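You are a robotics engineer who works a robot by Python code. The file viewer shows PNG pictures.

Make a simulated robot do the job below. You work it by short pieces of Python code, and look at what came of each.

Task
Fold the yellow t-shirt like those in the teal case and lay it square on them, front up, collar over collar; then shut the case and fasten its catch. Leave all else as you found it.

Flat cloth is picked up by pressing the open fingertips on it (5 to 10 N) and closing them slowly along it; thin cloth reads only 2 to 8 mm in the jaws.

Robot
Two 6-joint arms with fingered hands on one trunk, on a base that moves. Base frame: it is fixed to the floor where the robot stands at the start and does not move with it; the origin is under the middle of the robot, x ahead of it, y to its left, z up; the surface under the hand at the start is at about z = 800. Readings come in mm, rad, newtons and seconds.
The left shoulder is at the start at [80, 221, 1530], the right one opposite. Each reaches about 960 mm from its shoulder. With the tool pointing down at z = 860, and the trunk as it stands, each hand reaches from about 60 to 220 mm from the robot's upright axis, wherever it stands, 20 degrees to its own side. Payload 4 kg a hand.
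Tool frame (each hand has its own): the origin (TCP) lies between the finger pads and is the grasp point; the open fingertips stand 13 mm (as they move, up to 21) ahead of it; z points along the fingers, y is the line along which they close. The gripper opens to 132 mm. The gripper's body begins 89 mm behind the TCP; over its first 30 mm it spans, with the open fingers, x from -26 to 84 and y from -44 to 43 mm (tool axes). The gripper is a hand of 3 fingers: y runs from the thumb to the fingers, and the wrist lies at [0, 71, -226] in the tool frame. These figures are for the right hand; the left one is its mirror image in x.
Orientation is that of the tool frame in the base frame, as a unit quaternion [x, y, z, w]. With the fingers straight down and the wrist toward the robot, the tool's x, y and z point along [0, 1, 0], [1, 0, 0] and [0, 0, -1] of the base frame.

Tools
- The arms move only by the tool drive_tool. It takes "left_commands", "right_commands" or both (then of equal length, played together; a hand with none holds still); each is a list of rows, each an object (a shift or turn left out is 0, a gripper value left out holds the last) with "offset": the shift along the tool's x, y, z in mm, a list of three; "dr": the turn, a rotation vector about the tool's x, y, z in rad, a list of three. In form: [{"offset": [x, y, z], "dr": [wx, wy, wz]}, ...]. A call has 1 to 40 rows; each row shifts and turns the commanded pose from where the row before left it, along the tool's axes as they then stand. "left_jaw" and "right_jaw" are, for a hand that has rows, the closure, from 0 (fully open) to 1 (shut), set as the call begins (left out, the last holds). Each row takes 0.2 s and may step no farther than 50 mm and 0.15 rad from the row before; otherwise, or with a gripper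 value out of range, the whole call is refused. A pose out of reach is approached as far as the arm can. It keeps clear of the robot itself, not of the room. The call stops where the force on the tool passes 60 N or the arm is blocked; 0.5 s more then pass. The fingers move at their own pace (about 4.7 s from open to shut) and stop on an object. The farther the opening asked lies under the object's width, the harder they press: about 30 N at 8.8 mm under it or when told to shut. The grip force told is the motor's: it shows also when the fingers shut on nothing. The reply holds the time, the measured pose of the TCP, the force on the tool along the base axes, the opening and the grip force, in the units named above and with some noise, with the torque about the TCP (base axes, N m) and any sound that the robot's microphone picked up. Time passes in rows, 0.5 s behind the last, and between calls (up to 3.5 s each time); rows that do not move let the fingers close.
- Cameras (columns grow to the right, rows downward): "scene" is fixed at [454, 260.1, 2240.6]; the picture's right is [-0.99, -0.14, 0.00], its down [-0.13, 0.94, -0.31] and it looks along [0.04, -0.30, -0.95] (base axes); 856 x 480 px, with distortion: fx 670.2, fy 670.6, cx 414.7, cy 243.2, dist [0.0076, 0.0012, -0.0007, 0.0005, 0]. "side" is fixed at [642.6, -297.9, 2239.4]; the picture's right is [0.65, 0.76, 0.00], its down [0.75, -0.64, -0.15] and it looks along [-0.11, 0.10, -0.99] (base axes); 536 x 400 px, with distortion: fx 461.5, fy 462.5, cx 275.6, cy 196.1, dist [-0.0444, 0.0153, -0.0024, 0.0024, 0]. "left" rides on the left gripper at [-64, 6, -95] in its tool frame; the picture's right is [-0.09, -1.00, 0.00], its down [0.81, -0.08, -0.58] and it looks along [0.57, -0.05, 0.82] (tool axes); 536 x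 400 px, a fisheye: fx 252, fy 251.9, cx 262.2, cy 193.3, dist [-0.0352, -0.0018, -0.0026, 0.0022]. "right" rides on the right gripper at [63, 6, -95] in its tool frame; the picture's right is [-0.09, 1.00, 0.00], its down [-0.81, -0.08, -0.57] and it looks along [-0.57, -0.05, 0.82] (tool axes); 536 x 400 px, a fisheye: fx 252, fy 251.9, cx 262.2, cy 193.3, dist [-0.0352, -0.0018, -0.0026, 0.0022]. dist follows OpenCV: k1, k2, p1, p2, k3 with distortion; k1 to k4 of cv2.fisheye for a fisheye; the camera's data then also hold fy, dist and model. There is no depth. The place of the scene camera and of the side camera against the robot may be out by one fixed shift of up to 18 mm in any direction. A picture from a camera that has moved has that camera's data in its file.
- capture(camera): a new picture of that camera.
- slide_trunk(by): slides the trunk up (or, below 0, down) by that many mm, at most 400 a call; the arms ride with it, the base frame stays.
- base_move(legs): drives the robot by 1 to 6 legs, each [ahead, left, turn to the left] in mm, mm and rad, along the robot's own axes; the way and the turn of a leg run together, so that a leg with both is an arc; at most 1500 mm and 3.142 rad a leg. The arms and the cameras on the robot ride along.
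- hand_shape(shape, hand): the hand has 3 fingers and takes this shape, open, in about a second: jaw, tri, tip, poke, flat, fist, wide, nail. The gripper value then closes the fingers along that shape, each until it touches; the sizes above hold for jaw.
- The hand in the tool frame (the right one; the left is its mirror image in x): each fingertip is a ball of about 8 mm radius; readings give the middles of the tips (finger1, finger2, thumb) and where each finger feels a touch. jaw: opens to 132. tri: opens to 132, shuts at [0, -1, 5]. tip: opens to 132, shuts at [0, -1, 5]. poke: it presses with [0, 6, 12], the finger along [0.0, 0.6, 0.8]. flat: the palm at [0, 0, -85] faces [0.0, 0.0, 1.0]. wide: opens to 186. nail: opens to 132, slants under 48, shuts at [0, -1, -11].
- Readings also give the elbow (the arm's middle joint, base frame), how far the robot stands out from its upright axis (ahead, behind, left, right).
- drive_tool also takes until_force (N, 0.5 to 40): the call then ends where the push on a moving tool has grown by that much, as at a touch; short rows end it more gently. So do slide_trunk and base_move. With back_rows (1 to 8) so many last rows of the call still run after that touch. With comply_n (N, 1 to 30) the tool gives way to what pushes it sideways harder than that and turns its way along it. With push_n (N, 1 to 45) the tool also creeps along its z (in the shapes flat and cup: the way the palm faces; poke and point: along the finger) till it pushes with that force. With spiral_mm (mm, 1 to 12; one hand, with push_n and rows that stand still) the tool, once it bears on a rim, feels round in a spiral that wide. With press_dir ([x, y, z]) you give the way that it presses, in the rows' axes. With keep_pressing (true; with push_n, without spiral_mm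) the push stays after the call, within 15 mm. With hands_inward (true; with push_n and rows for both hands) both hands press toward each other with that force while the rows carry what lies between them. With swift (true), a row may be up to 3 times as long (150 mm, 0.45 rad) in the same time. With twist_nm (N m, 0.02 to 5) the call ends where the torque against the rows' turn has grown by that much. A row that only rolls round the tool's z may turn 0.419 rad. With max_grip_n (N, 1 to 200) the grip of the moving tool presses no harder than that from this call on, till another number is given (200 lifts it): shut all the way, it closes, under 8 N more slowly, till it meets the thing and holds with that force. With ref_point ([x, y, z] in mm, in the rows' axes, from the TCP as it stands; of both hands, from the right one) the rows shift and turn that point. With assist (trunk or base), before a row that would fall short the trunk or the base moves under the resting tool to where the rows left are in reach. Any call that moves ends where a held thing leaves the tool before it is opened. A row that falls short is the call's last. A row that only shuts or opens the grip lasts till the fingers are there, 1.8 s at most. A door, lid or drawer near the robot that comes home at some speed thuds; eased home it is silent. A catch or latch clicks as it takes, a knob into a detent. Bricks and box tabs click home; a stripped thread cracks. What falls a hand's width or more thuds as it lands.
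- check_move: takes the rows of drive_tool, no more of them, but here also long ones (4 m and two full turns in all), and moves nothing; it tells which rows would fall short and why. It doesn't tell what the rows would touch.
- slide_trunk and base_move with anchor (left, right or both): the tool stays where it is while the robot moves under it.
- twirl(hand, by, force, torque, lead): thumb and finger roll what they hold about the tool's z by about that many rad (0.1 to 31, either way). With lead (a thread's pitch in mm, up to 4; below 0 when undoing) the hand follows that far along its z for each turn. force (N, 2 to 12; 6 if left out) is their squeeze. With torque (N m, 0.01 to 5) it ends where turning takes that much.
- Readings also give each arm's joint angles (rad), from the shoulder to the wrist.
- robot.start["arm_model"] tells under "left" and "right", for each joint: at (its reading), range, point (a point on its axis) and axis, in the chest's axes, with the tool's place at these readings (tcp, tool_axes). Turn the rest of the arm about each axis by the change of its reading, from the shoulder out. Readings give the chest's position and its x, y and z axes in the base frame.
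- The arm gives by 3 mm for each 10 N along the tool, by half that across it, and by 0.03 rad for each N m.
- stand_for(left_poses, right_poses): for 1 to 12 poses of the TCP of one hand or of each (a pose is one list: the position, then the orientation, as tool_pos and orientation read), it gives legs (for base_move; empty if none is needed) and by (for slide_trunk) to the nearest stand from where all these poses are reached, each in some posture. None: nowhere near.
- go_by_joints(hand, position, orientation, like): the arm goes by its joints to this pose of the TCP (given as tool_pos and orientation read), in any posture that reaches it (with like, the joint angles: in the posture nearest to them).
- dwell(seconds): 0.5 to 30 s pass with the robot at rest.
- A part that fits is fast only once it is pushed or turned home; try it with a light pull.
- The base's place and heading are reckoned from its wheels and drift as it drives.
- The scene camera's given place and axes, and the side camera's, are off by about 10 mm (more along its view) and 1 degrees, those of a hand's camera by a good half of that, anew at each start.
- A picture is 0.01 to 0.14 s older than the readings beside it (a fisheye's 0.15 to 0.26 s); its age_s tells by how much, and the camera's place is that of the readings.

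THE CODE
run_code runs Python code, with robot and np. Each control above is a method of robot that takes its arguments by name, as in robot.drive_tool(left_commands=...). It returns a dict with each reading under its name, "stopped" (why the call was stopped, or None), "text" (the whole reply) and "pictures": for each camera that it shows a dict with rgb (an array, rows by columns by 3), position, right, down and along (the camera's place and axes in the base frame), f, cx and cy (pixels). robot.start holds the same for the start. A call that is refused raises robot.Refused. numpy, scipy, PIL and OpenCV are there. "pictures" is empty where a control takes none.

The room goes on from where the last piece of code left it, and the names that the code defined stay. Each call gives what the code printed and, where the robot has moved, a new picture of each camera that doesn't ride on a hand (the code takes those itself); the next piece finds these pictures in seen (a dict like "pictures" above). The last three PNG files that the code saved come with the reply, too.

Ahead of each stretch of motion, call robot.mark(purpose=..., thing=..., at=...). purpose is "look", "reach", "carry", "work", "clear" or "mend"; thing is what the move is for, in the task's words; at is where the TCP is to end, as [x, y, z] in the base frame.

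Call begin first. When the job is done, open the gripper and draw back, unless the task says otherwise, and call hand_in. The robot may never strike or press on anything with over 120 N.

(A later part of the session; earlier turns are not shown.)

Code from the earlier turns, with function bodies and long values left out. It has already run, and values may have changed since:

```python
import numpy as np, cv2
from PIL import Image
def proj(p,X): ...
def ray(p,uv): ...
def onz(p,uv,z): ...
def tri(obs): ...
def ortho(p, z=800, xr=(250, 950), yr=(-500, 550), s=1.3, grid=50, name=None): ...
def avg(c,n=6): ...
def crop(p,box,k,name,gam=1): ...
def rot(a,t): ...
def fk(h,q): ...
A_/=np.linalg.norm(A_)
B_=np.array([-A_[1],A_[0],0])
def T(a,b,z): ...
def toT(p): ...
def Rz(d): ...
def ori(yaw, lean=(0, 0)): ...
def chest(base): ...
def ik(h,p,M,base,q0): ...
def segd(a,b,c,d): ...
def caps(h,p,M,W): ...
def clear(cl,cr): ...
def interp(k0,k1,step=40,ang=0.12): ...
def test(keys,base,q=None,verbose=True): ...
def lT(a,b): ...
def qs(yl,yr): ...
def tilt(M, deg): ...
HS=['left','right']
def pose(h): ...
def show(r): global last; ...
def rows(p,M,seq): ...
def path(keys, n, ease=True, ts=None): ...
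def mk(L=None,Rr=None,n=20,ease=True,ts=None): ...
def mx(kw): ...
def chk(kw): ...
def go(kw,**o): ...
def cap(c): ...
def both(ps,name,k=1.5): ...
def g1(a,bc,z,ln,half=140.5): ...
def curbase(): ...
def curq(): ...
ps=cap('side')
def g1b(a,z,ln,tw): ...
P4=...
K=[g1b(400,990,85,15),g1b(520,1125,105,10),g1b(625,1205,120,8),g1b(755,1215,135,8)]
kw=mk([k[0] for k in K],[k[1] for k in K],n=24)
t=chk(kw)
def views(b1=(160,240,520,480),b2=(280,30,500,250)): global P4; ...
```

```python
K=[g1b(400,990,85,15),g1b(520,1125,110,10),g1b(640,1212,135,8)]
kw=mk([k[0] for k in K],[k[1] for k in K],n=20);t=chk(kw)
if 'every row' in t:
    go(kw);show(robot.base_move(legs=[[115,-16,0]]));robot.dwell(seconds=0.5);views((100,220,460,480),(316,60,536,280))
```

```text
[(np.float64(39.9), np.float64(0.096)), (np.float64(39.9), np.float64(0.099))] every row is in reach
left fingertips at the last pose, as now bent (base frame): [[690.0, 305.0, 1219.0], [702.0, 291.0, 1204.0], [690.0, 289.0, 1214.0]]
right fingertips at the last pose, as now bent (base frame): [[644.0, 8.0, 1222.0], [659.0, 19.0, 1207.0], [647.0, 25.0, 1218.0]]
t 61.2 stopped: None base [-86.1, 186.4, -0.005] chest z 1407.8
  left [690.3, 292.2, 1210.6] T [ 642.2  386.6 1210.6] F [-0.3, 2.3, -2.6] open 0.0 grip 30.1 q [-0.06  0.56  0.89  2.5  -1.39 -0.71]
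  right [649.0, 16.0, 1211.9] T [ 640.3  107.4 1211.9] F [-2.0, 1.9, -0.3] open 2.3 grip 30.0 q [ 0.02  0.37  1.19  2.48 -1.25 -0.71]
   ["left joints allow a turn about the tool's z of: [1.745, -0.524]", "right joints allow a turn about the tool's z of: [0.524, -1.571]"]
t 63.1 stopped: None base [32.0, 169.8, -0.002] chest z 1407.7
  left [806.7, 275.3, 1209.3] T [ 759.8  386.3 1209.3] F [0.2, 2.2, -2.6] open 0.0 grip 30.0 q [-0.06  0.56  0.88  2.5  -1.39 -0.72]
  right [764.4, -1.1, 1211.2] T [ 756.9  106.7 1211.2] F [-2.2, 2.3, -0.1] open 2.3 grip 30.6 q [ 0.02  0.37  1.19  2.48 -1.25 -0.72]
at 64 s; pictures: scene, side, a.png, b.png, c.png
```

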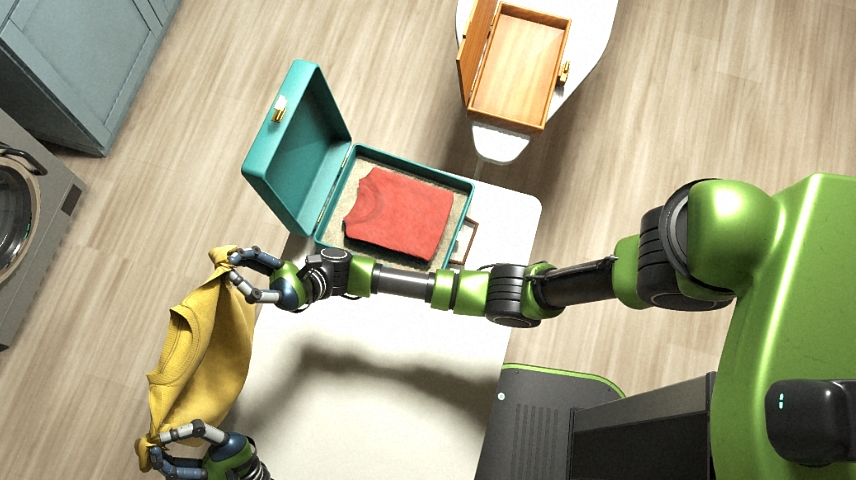

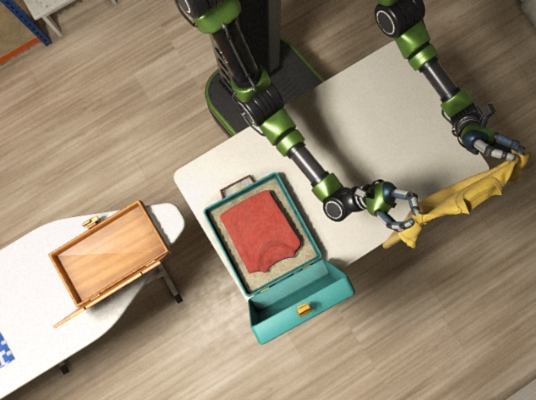

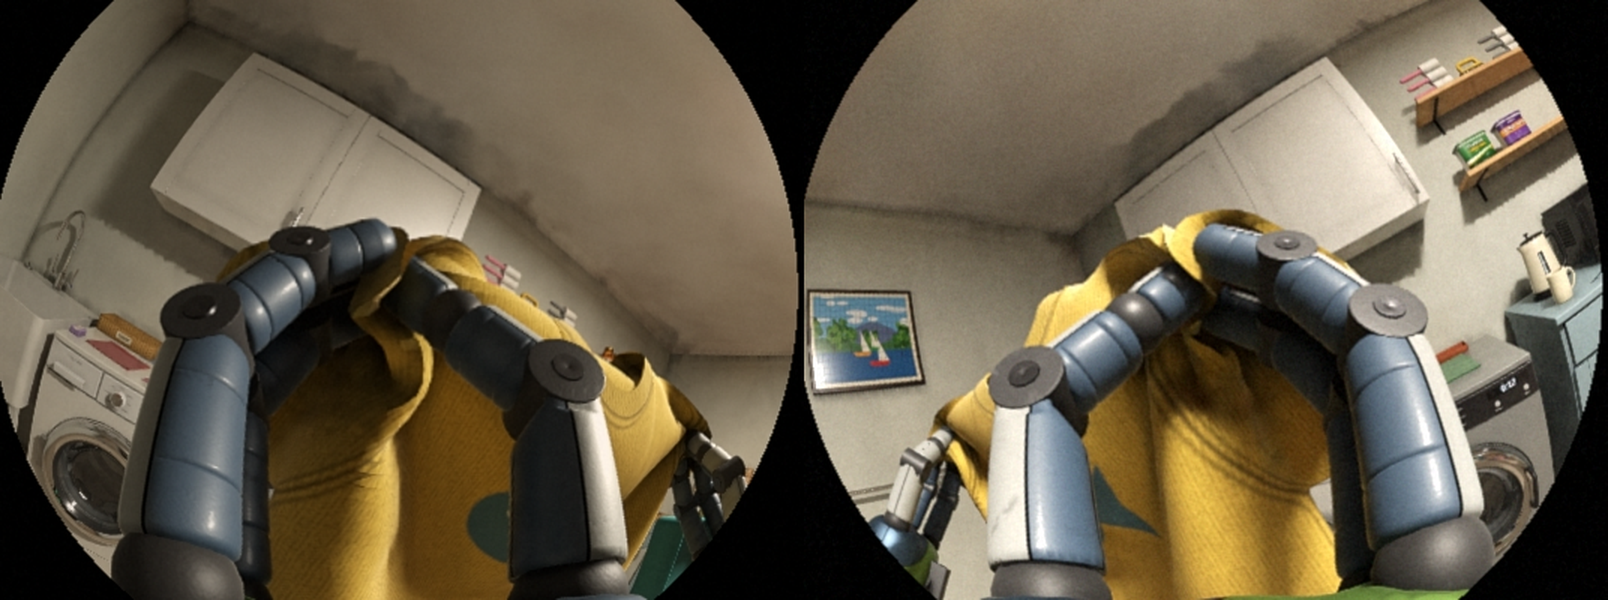

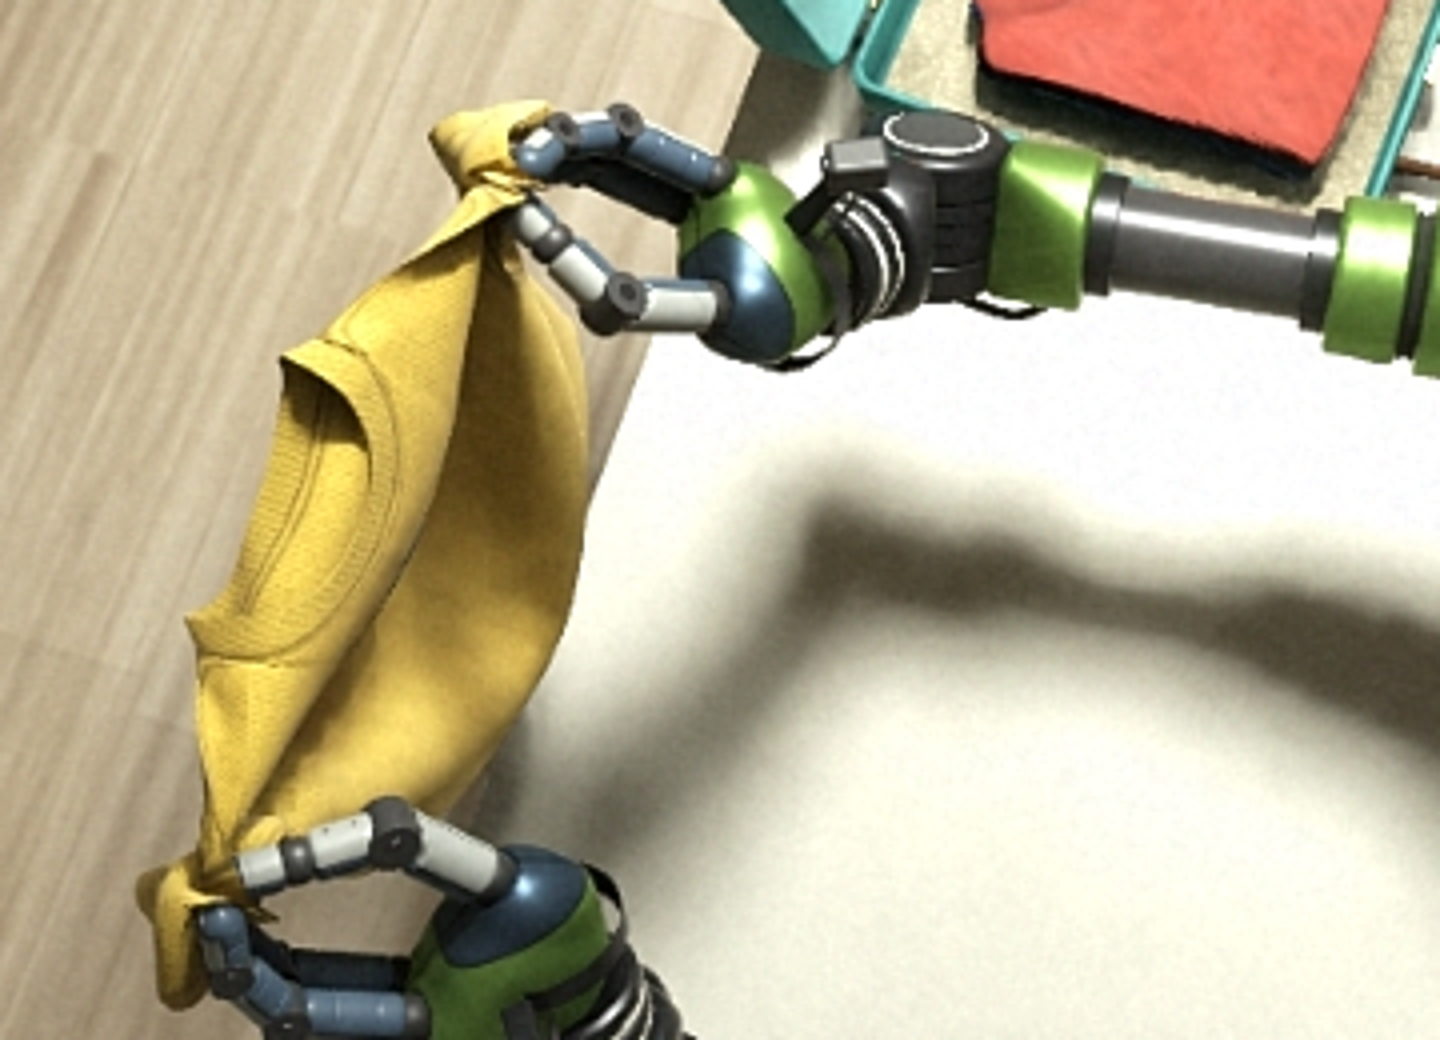

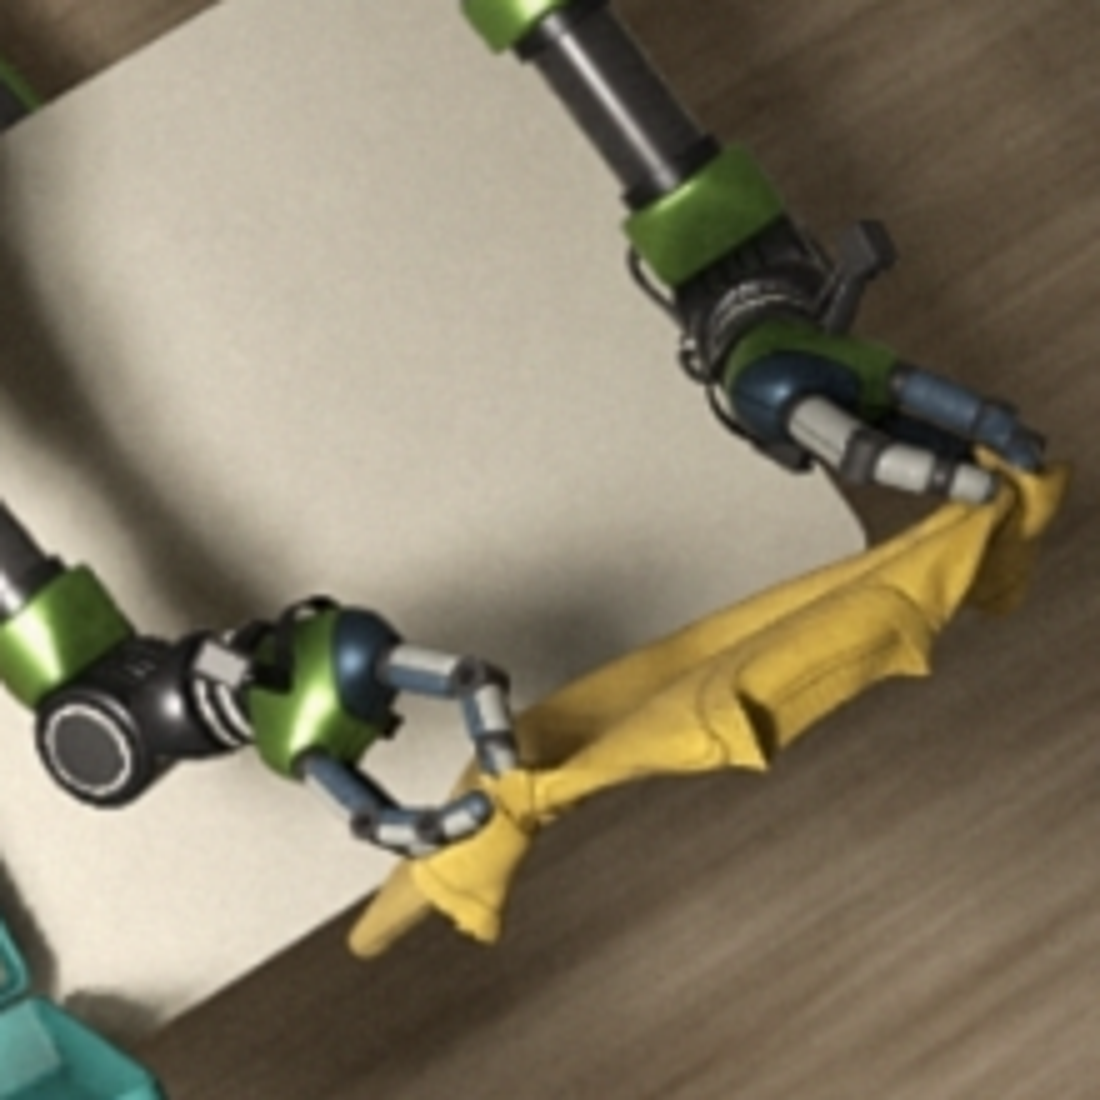

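```python
robot.mark(purpose='work',thing='yellow t-shirt',at=list(T(455,387,915)))
K=[g1b(722,1178,130,8),g1b(648,1105,120,10),g1b(583,1040,110,13),g1b(517,975,98,16),g1b(455,918,86,19)]
test([[pose('left'),pose('right')]]+[list(k) for k in K],curbase(),curq())
kw=mk([k[0] for k in K],[k[1] for k in K],n=22);t=chk(kw)
if 'every row' in t:
    go(kw);views()
```

```text
err 0 margin 0.36 clear 201 L [-0.06  0.56  0.88  2.5  -1.39 -0.72] R [ 0.02  0.37  1.19  2.48 -1.25 -0.71]
err 0 margin 0.39 clear 203 L [-0.05  0.39  1.1   2.48 -1.29 -0.63] R [ 0.02  0.23  1.34  2.46 -1.18 -0.67]
err 0 margin 0.41 clear 205 L [-0.03  0.11  1.36  2.42 -1.19 -0.52] R [ 0.01 -0.03  1.52  2.42 -1.12 -0.57]
err 0 margin 0.47 clear 211 L [ 0.   -0.11  1.5   2.36 -1.14 -0.42] R [ 0.02 -0.22  1.61  2.35 -1.11 -0.47]
err 0 margin 0.55 clear 218 L [ 0.05 -0.3   1.61  2.26 -1.09 -0.29] R [ 0.05 -0.4   1.68  2.24 -1.09 -0.33]
err 0 margin 0.61 clear 224 L [ 0.12 -0.46  1.68  2.12 -1.06 -0.15] R [ 0.09 -0.55  1.73  2.09 -1.09 -0.18]
[(np.float64(29.1), np.float64(0.06)), (np.float64(29.0), np.float64(0.062))] every row is in reach
left fingertips at the last pose, as now bent (base frame): [[509.0, 331.0, 925.0], [506.0, 319.0, 904.0], [505.0, 315.0, 921.0]]
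right fingertips at the last pose, as now bent (base frame): [[470.0, 33.0, 928.0], [466.0, 44.0, 906.0], [465.0, 50.0, 923.0]]
t 70.2 stopped: None base [31.9, 169.8, -0.002] chest z 1407.8
  left [503.5, 319.2, 918.9] T [453.5 387.  918.9] F [0.2, 0.6, -1.8] open 0.0 grip 30.3 q [ 0.12 -0.45  1.67  2.12 -1.06 -0.15]
  right [463.2, 40.5, 918.7] T [452.9 105.4 918.7] F [-0.6, 1.7, 1.0] open 2.3 grip 30.4 q [ 0.09 -0.54  1.72  2.09 -1.09 -0.18]
   ["left joints allow a turn about the tool's z of: [5.061, -0.698]", "right joints allow a turn about the tool's z of: [0.698, -5.061]"]
at 70 s; pictures: scene, side, a.png, b.png, c.png
```

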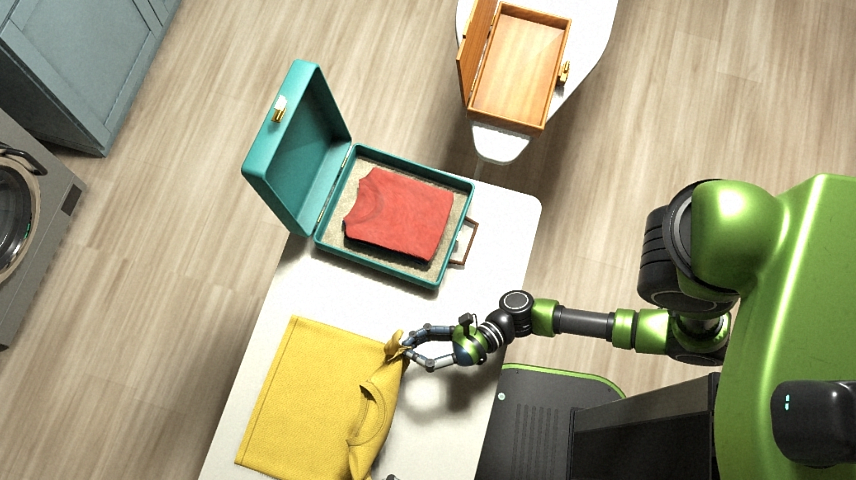

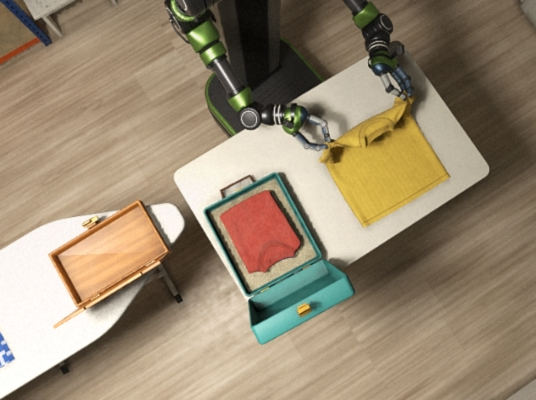

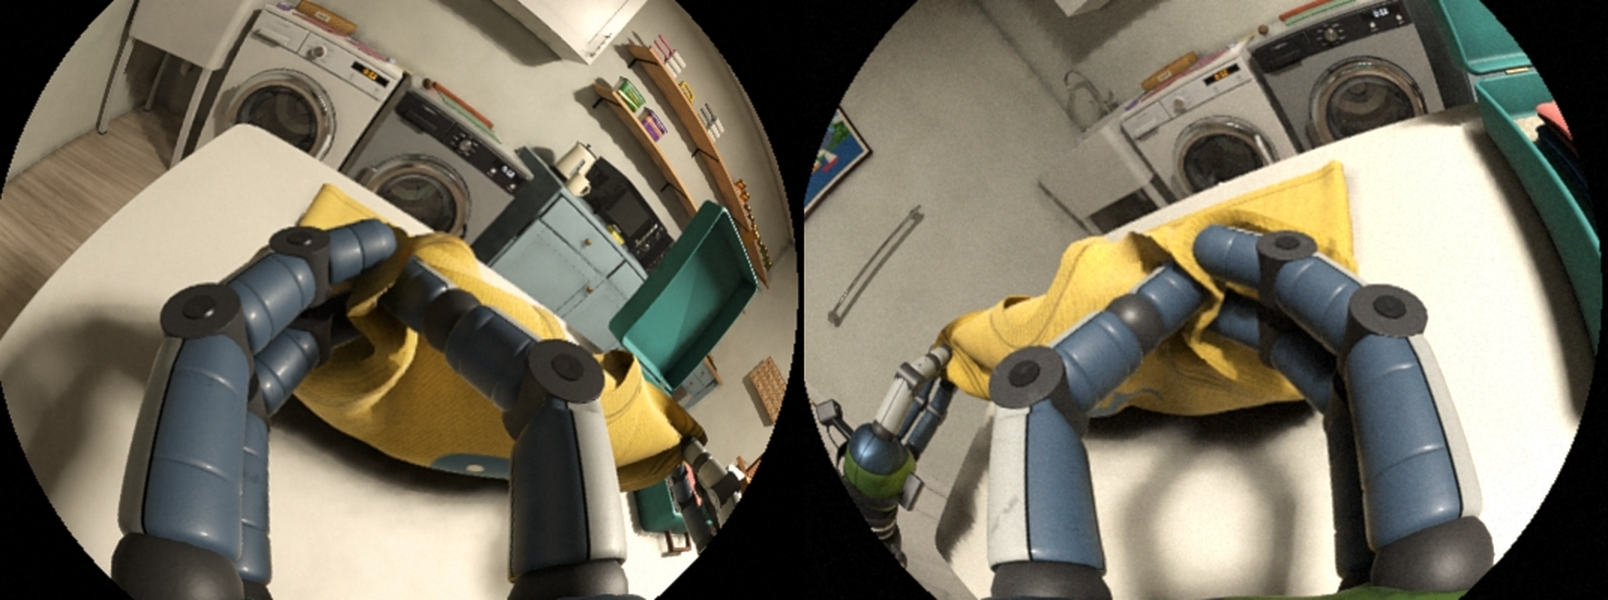

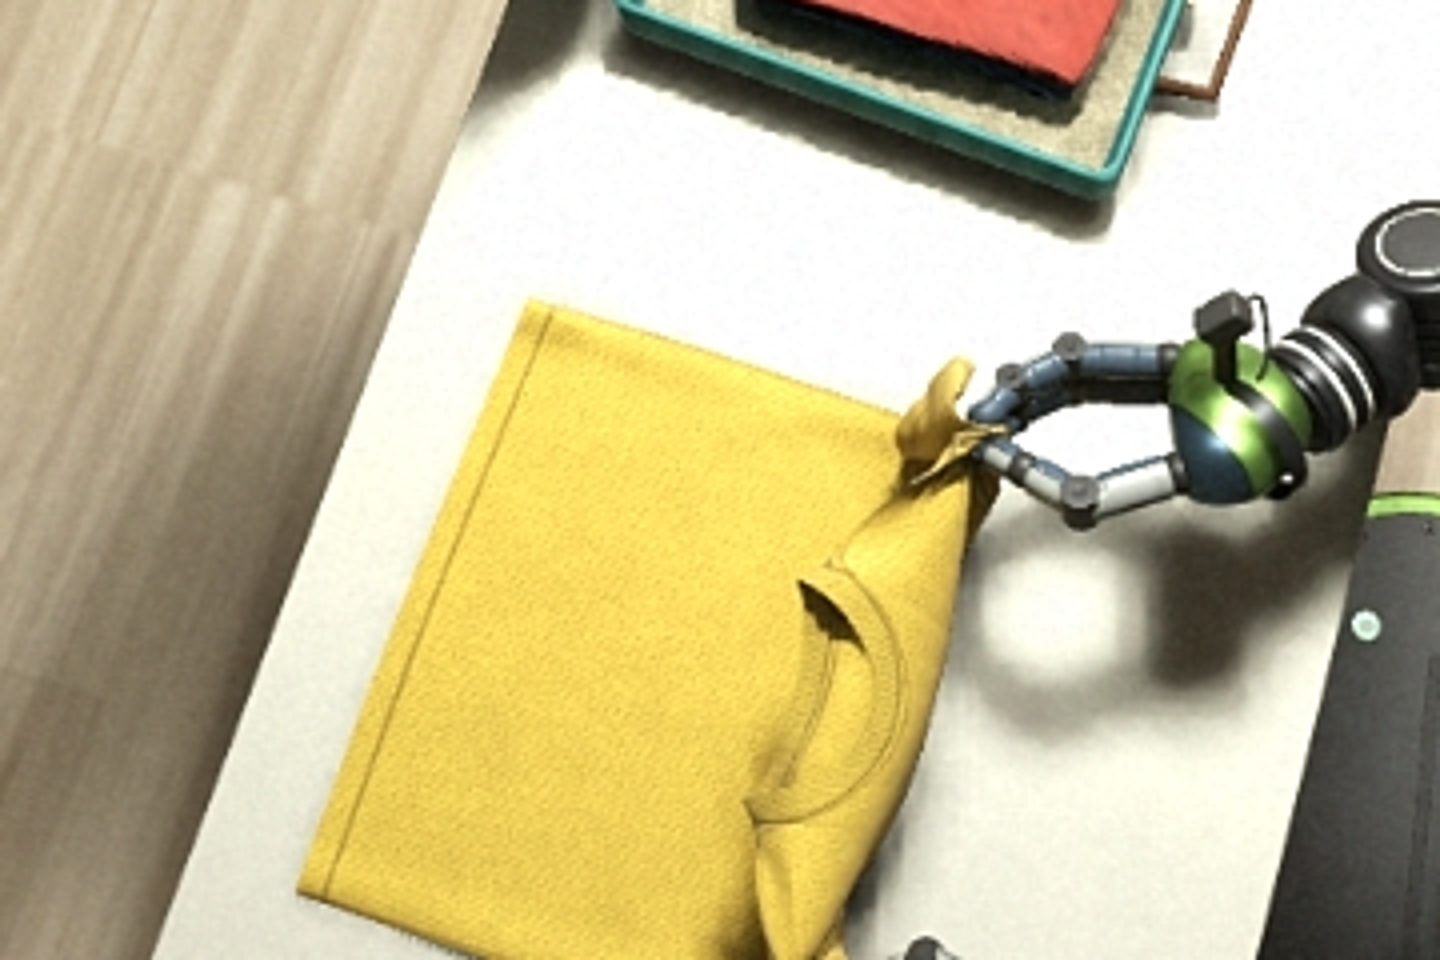

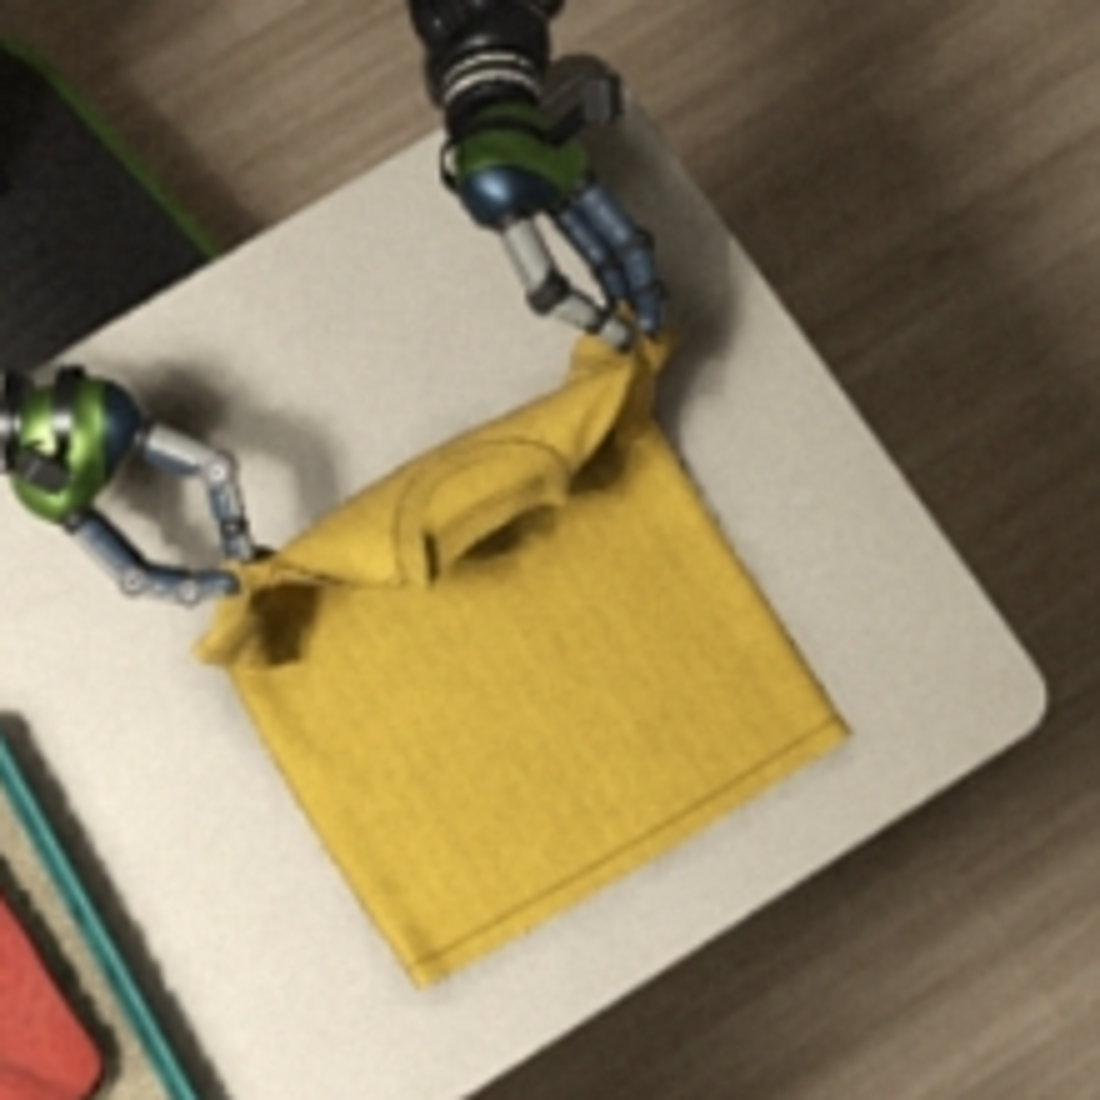

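```python
K=[g1b(415,885,72,20),g1b(385,858,58,20)]
K2=[g1b(365,858,50,20),g1b(335,880,35,15),g1b(330,930,25,10)]
test([[pose('left'),pose('right')]]+[list(k) for k in K+K2],curbase(),curq())
kw=mk([k[0] for k in K+K2],[k[1] for k in K+K2],n=22);t=chk(kw)
if 'every row' in t:
    go(mk([k[0] for k in K],[k[1] for k in K],n=8))
    robot.mark(purpose='clear',thing='yellow t-shirt',at=list(T(330,387,930)))
    st=[{'offset':[0,0,0]}]*8
    go({'left_commands':st,'right_commands':st},left_jaw=0.55,right_jaw=0.55)
    views((200,240,560,480),(260,20,480,240))
```

```text
err 0 margin 0.60 clear 227 L [ 0.13 -0.46  1.68  2.12 -1.07 -0.15] R [ 0.09 -0.55  1.73  2.09 -1.09 -0.19]
err 0 margin 0.50 clear 227 L [ 0.2  -0.57  1.81  1.88 -1.    0.14] R [ 0.1  -0.66  1.85  1.89 -0.99  0.07]
err 0 margin 0.43 clear 223 L [ 0.23 -0.64  1.92  1.6  -0.96  0.47] R [ 0.03 -0.72  1.96  1.65 -0.85  0.39]
err 0 margin 0.39 clear 220 L [ 0.25 -0.68  2.02  1.41 -0.98  0.71] R [-0.03 -0.76  2.06  1.46 -0.78  0.66]
err 0 margin 0.29 clear 207 L [ 0.23 -0.7   2.24  1.06 -1.09  1.2 ] R [-0.31 -0.81  2.28  0.86 -0.62  1.51]
err 0 margin 0.09 clear 199 L [ 0.16 -0.63  2.43  0.84 -1.29  1.6 ] R [-0.38 -0.76  2.48  0.47 -0.86  2.09]
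[(np.float64(12.9), np.float64(0.08)), (np.float64(13.0), np.float64(0.082))] left hand would fall short: row 10, 11, 12, 13, 14, 15, 16, 17, 18, 19, 20, 21, 22 (row 10: the arm would meet the robot's body; short by 11.0 mm and 0.07 rad; another posture of the arm reaches the last pose; with assist the robot looks for a place from which the rows are in reach)
left fingertips at the last pose, as now bent (base frame): [[390.0, 347.0, 929.0], [370.0, 338.0, 920.0], [383.0, 332.0, 929.0]]
right fingertips at the last pose, as now bent (base frame): [[352.0, 50.0, 930.0], [333.0, 60.0, 921.0], [347.0, 67.0, 929.0]]
at 70 s; pictures: scene, side
```

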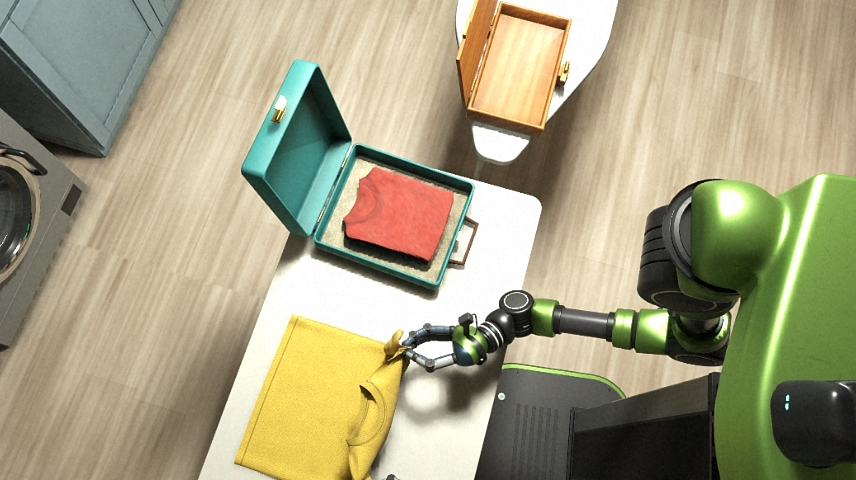

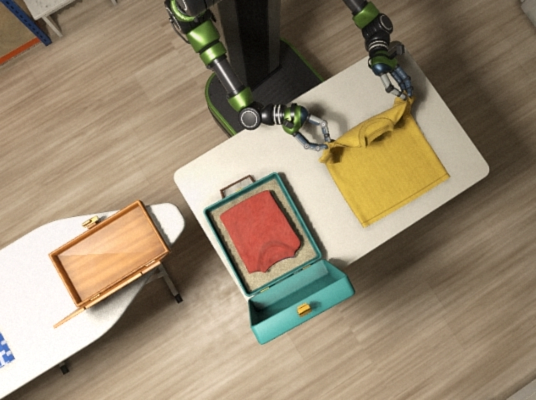

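```python
def g1c(a,z,ln,tl,tr,half=140.5):
    l,r_=g1(a,246,z,ln,half);return (l[0],Rz(tl)@l[1]),(r_[0],Rz(tr)@r_[1])
K=[g1c(418,885,72,7,20),g1c(390,858,56,12,20)]
K2=[g1c(368,862,45,12,20,155),g1c(345,890,30,12,15,170),g1c(345,935,22,12,10,175)]
test([[pose('left'),pose('right')]]+[list(k) for k in K+K2],curbase(),curq())
kw=mk([k[0] for k in K+K2],[k[1] for k in K+K2],n=22);t=chk(kw)
if 'every row' in t:
    go(mk([k[0] for k in K],[k[1] for k in K],n=8))
    robot.mark(purpose='clear',thing='yellow t-shirt',at=list(T(345,421,935)))
    st=[{'offset':[0,0,0]}]*8
    go({'left_commands':st,'right_commands':st},left_jaw=0.55,right_jaw=0.55)
    views((200,240,560,480),(260,20,480,240))
```

```text
err 0 margin 0.60 clear 227 L [ 0.13 -0.46  1.68  2.12 -1.07 -0.15] R [ 0.09 -0.55  1.73  2.09 -1.09 -0.19]
err 0 margin 0.50 clear 214 L [-0.   -0.6   1.82  2.1  -0.73 -0.03] R [ 0.1  -0.65  1.85  1.88 -0.99  0.08]
err 0 margin 0.44 clear 203 L [-0.13 -0.66  1.95  1.79 -0.41  0.43] R [ 0.03 -0.71  1.97  1.59 -0.84  0.48]
err 0 margin 0.40 clear 230 L [ 0.03 -0.7   2.09  1.25 -0.6   1.03] R [ 0.1  -0.75  2.12  1.3  -0.93  0.83]
err 0 margin 0.23 clear 241 L [ 0.18 -0.67  2.29  0.86 -0.97  1.53] R [ 0.01 -0.77  2.33  0.91 -0.98  1.42]
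err 0 margin 0.07 clear 259 L [ 0.19 -0.57  2.43  0.72 -1.25  1.82] R [-0.05 -0.71  2.49  0.67 -1.13  1.84]
[(np.float64(12.7), np.float64(0.085)), (np.float64(12.9), np.float64(0.085))] every row is in reach
left fingertips at the last pose, as now bent (base frame): [[408.0, 381.0, 934.0], [389.0, 368.0, 926.0], [404.0, 365.0, 934.0]]
right fingertips at the last pose, as now bent (base frame): [[363.0, 14.0, 935.0], [342.0, 24.0, 927.0], [357.0, 31.0, 934.0]]
t 72.9 stopped: None base [31.9, 169.8, -0.002] chest z 1407.8
  left [440.4, 327.6, 857.9] T [389.8 386.4 857.9] F [0.4, 1.0, -1.7] open 0.0 grip 29.9 q [-0.12 -0.65  1.94  1.79 -0.42  0.43]
  right [401.3, 49.0, 857.7] T [390.4 105.1 857.7] F [0.4, 1.3, 1.1] open 2.5 grip 29.6 q [ 0.04 -0.69  1.96  1.58 -0.86  0.47]
   ["left joints allow a turn about the tool's z of: [5.76, 0.0]", "right joints allow a turn about the tool's z of: [0.524, -5.236]"]
t 75.3 stopped: None base [31.9, 169.8, -0.002] chest z 1407.8
  left [440.4, 327.6, 857.9] T [389.8 386.4 857.9] F [0.4, 1.0, -1.7] open 60.1 grip 0.1 q [-0.12 -0.65  1.94  1.79 -0.42  0.43]
  right [401.3, 49.0, 857.8] T [390.4 105.1 857.8] F [0.6, 1.2, 1.3] open 60.1 grip 0.0 q [ 0.04 -0.69  1.96  1.58 -0.86  0.47]
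   ['left_mean force: [0.57, 1.05, -1.59]', 'right_mean force: [0.41, 1.22, 1.33]', "left joints allow a turn about the tool's z of: [5.76, 0.0]", "right joints allow a turn about the tool's z of: [0.524, -5.236]"]
at 75 s; pictures: scene, side, a.png, b.png, c.png
```

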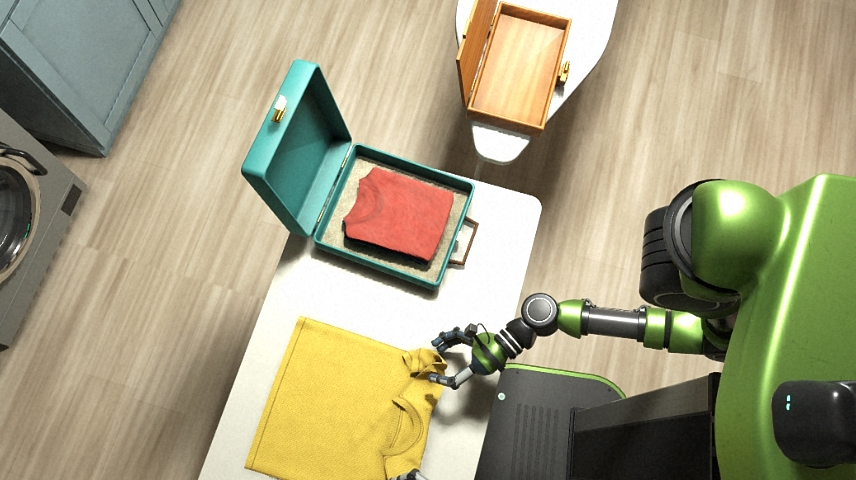

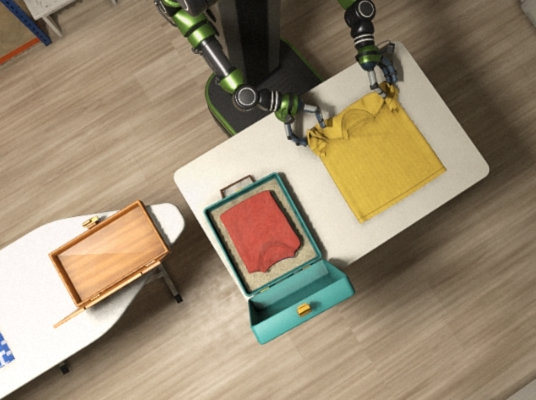

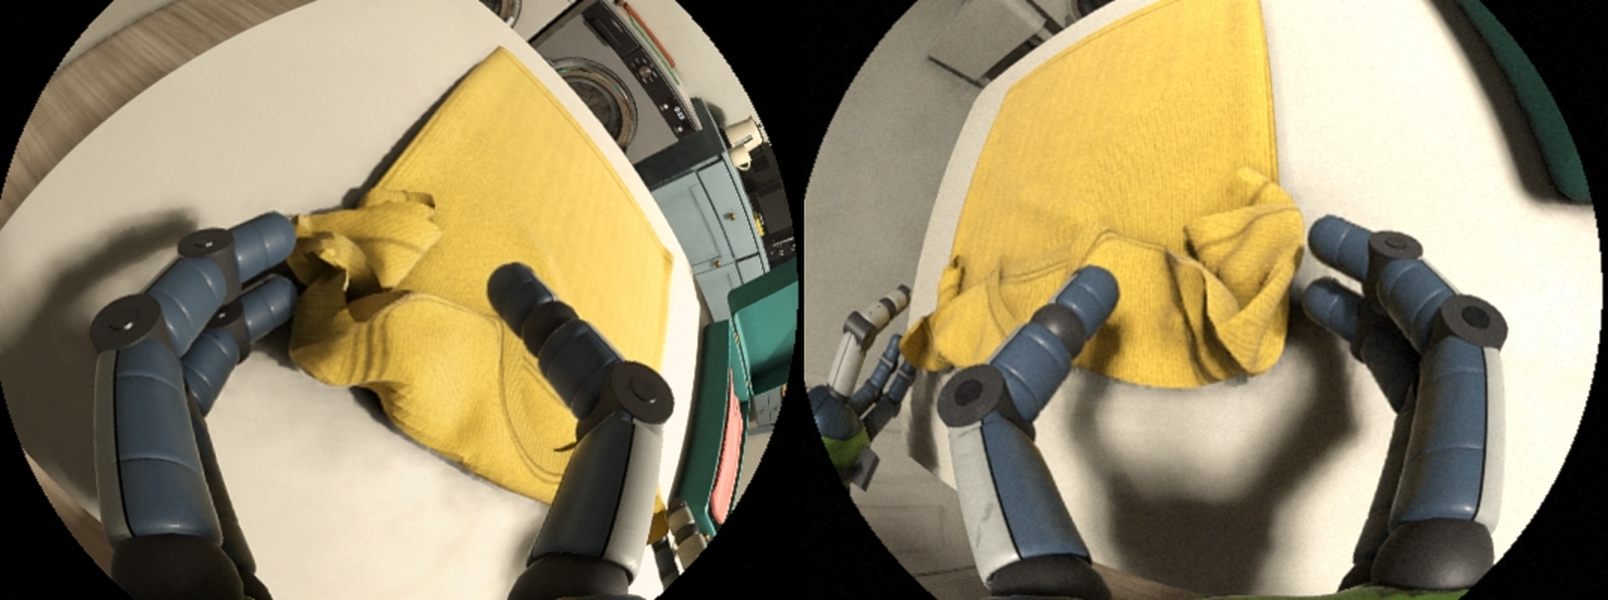

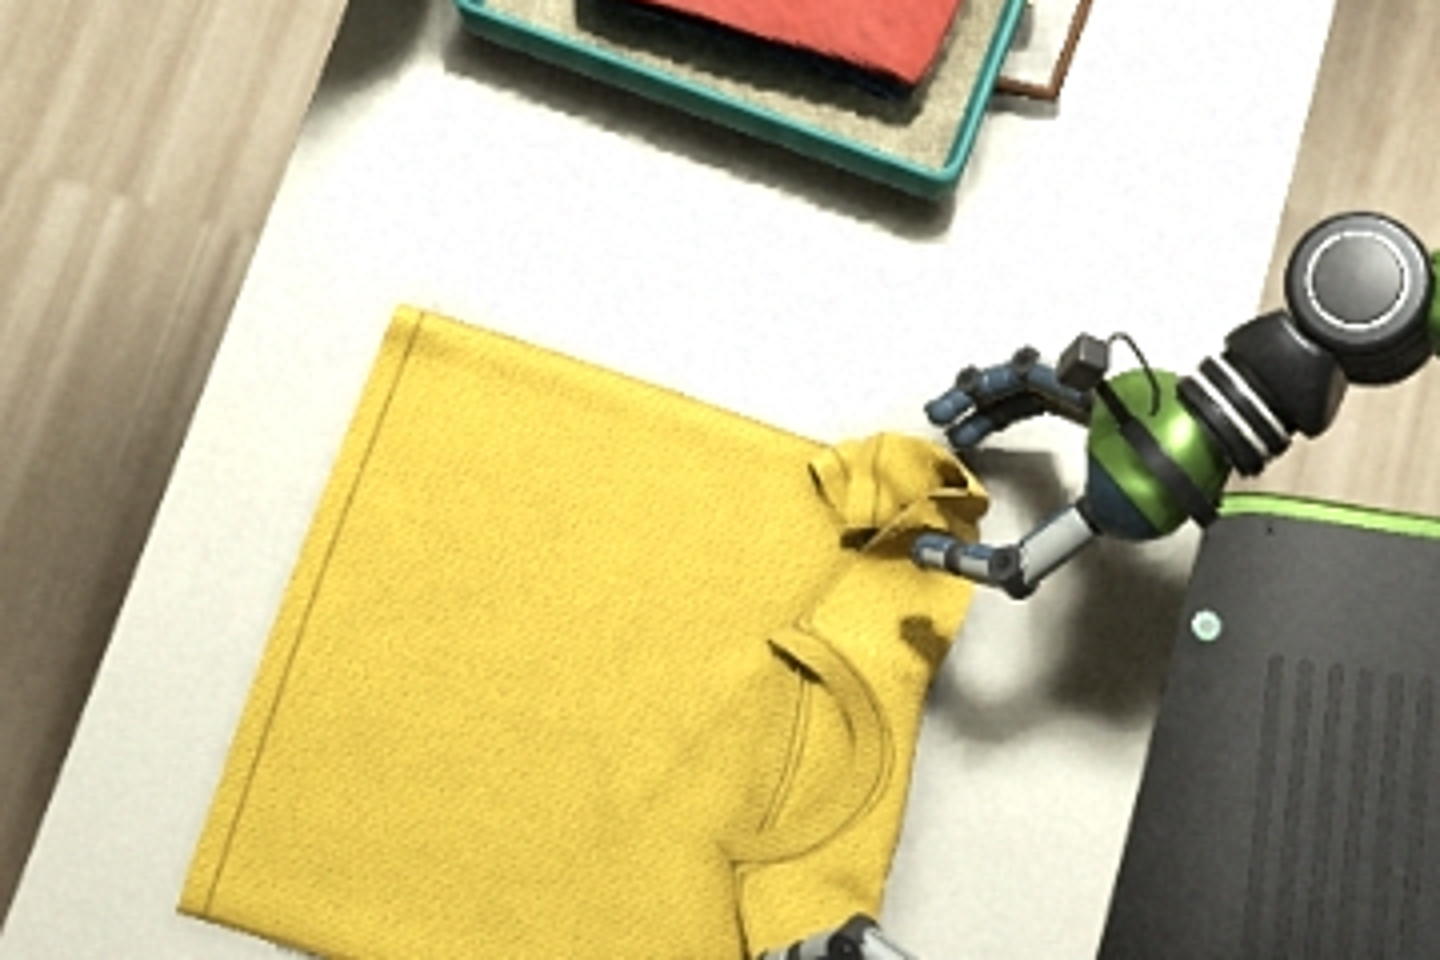

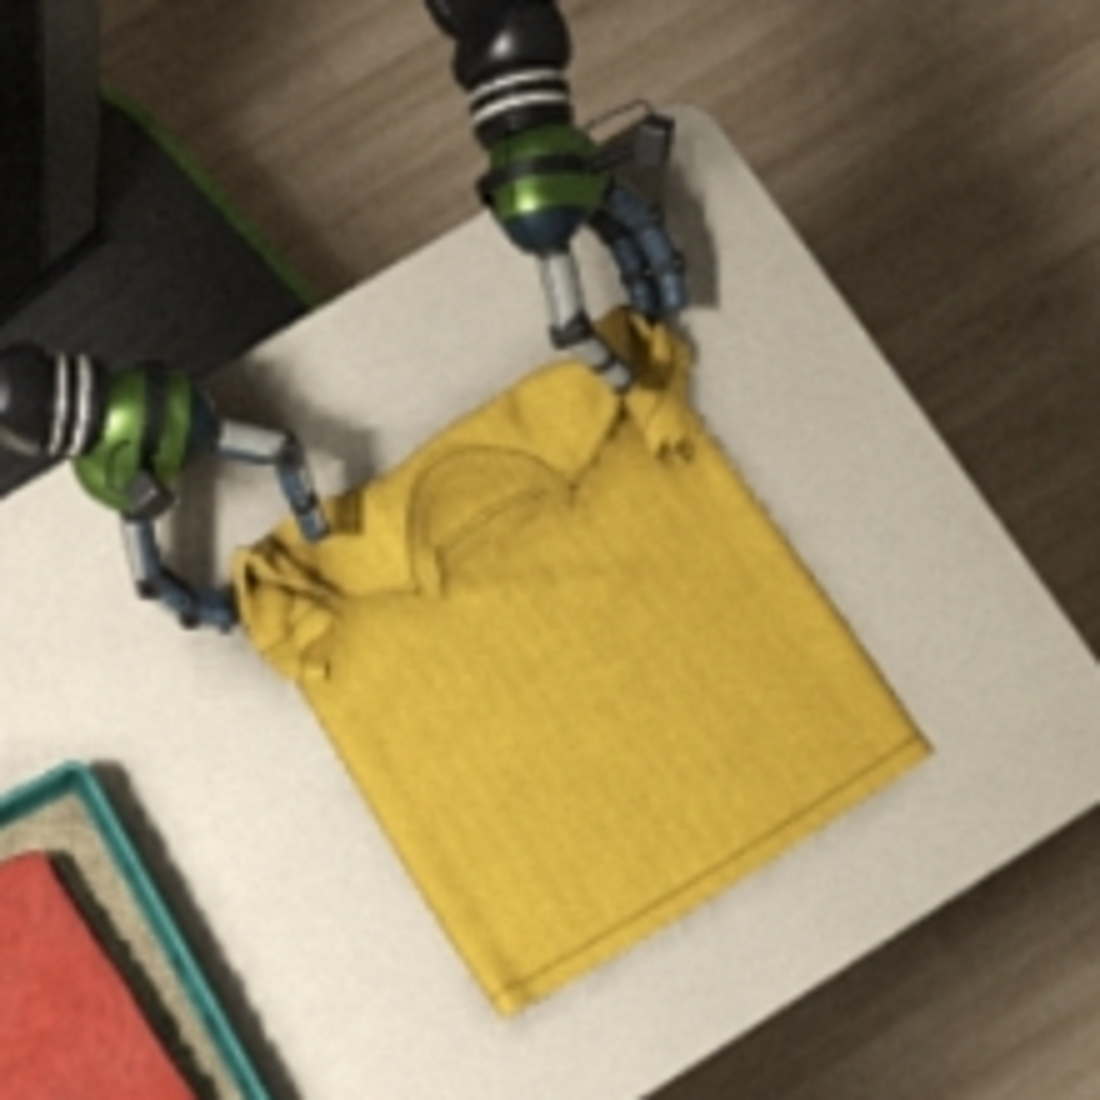

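```python
def orthoT(p,z=802,ar=(250,800),br=(-60,550),s=2,grid=50,name=None,off=(0,0,0)):
    xs=np.arange(ar[1],ar[0],-1/s);ys=np.arange(br[1],br[0],-1/s)
    Y,X=np.meshgrid(ys,xs)
    W=X[...,None]*A_+Y[...,None]*B_+np.array([0,0,z])-np.array(off)
    uv=proj(p,W).astype(np.float32)
    im=np.ascontiguousarray(cv2.remap(p['rgb'],uv[...,0],uv[...,1],cv2.INTER_CUBIC))
    if grid:
        ov=im.copy()
        for x in range(int(np.ceil(ar[0]/grid)*grid),ar[1],grid):
            r=int(round((ar[1]-x)*s));cv2.line(ov,(0,r),(im.shape[1],r),(0,0,255),1)
            for q in (im,ov): cv2.putText(q,str(x),(2,r-2),0,0.4,(255,0,255),1)
        for y in range(int(np.ceil(br[0]/grid)*grid),br[1],grid):
            c=int(round((br[1]-y)*s));cv2.line(ov,(c,0),(c,im.shape[0]),(0,0,255),1)
            for q in (im,ov): cv2.putText(q,str(y),(c+2,12),0,0.4,(255,0,255),1)
        im=cv2.addWeighted(im,0.75,ov,0.25,0)
    if name: Image.fromarray(im).save(name)
    return im
OFF={'side':(-10,1,0),'scene':(-39,-11,0),'left':(0,0,0),'right':(0,0,0)}
P5={c:avg(c,4) for c in OFF}
Image.fromarray(np.vstack([orthoT(P5[c],808,(340,540),(50,450),3.4,off=OFF[c]) for c in ['side','scene']])).save('a.png')
crop(P5['left'],(150,100,450,340),5,'b.png');crop(P5['right'],(50,90,370,290),5,'c.png')
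```

```text
at 75 s; pictures: a.png, b.png, c.png
```

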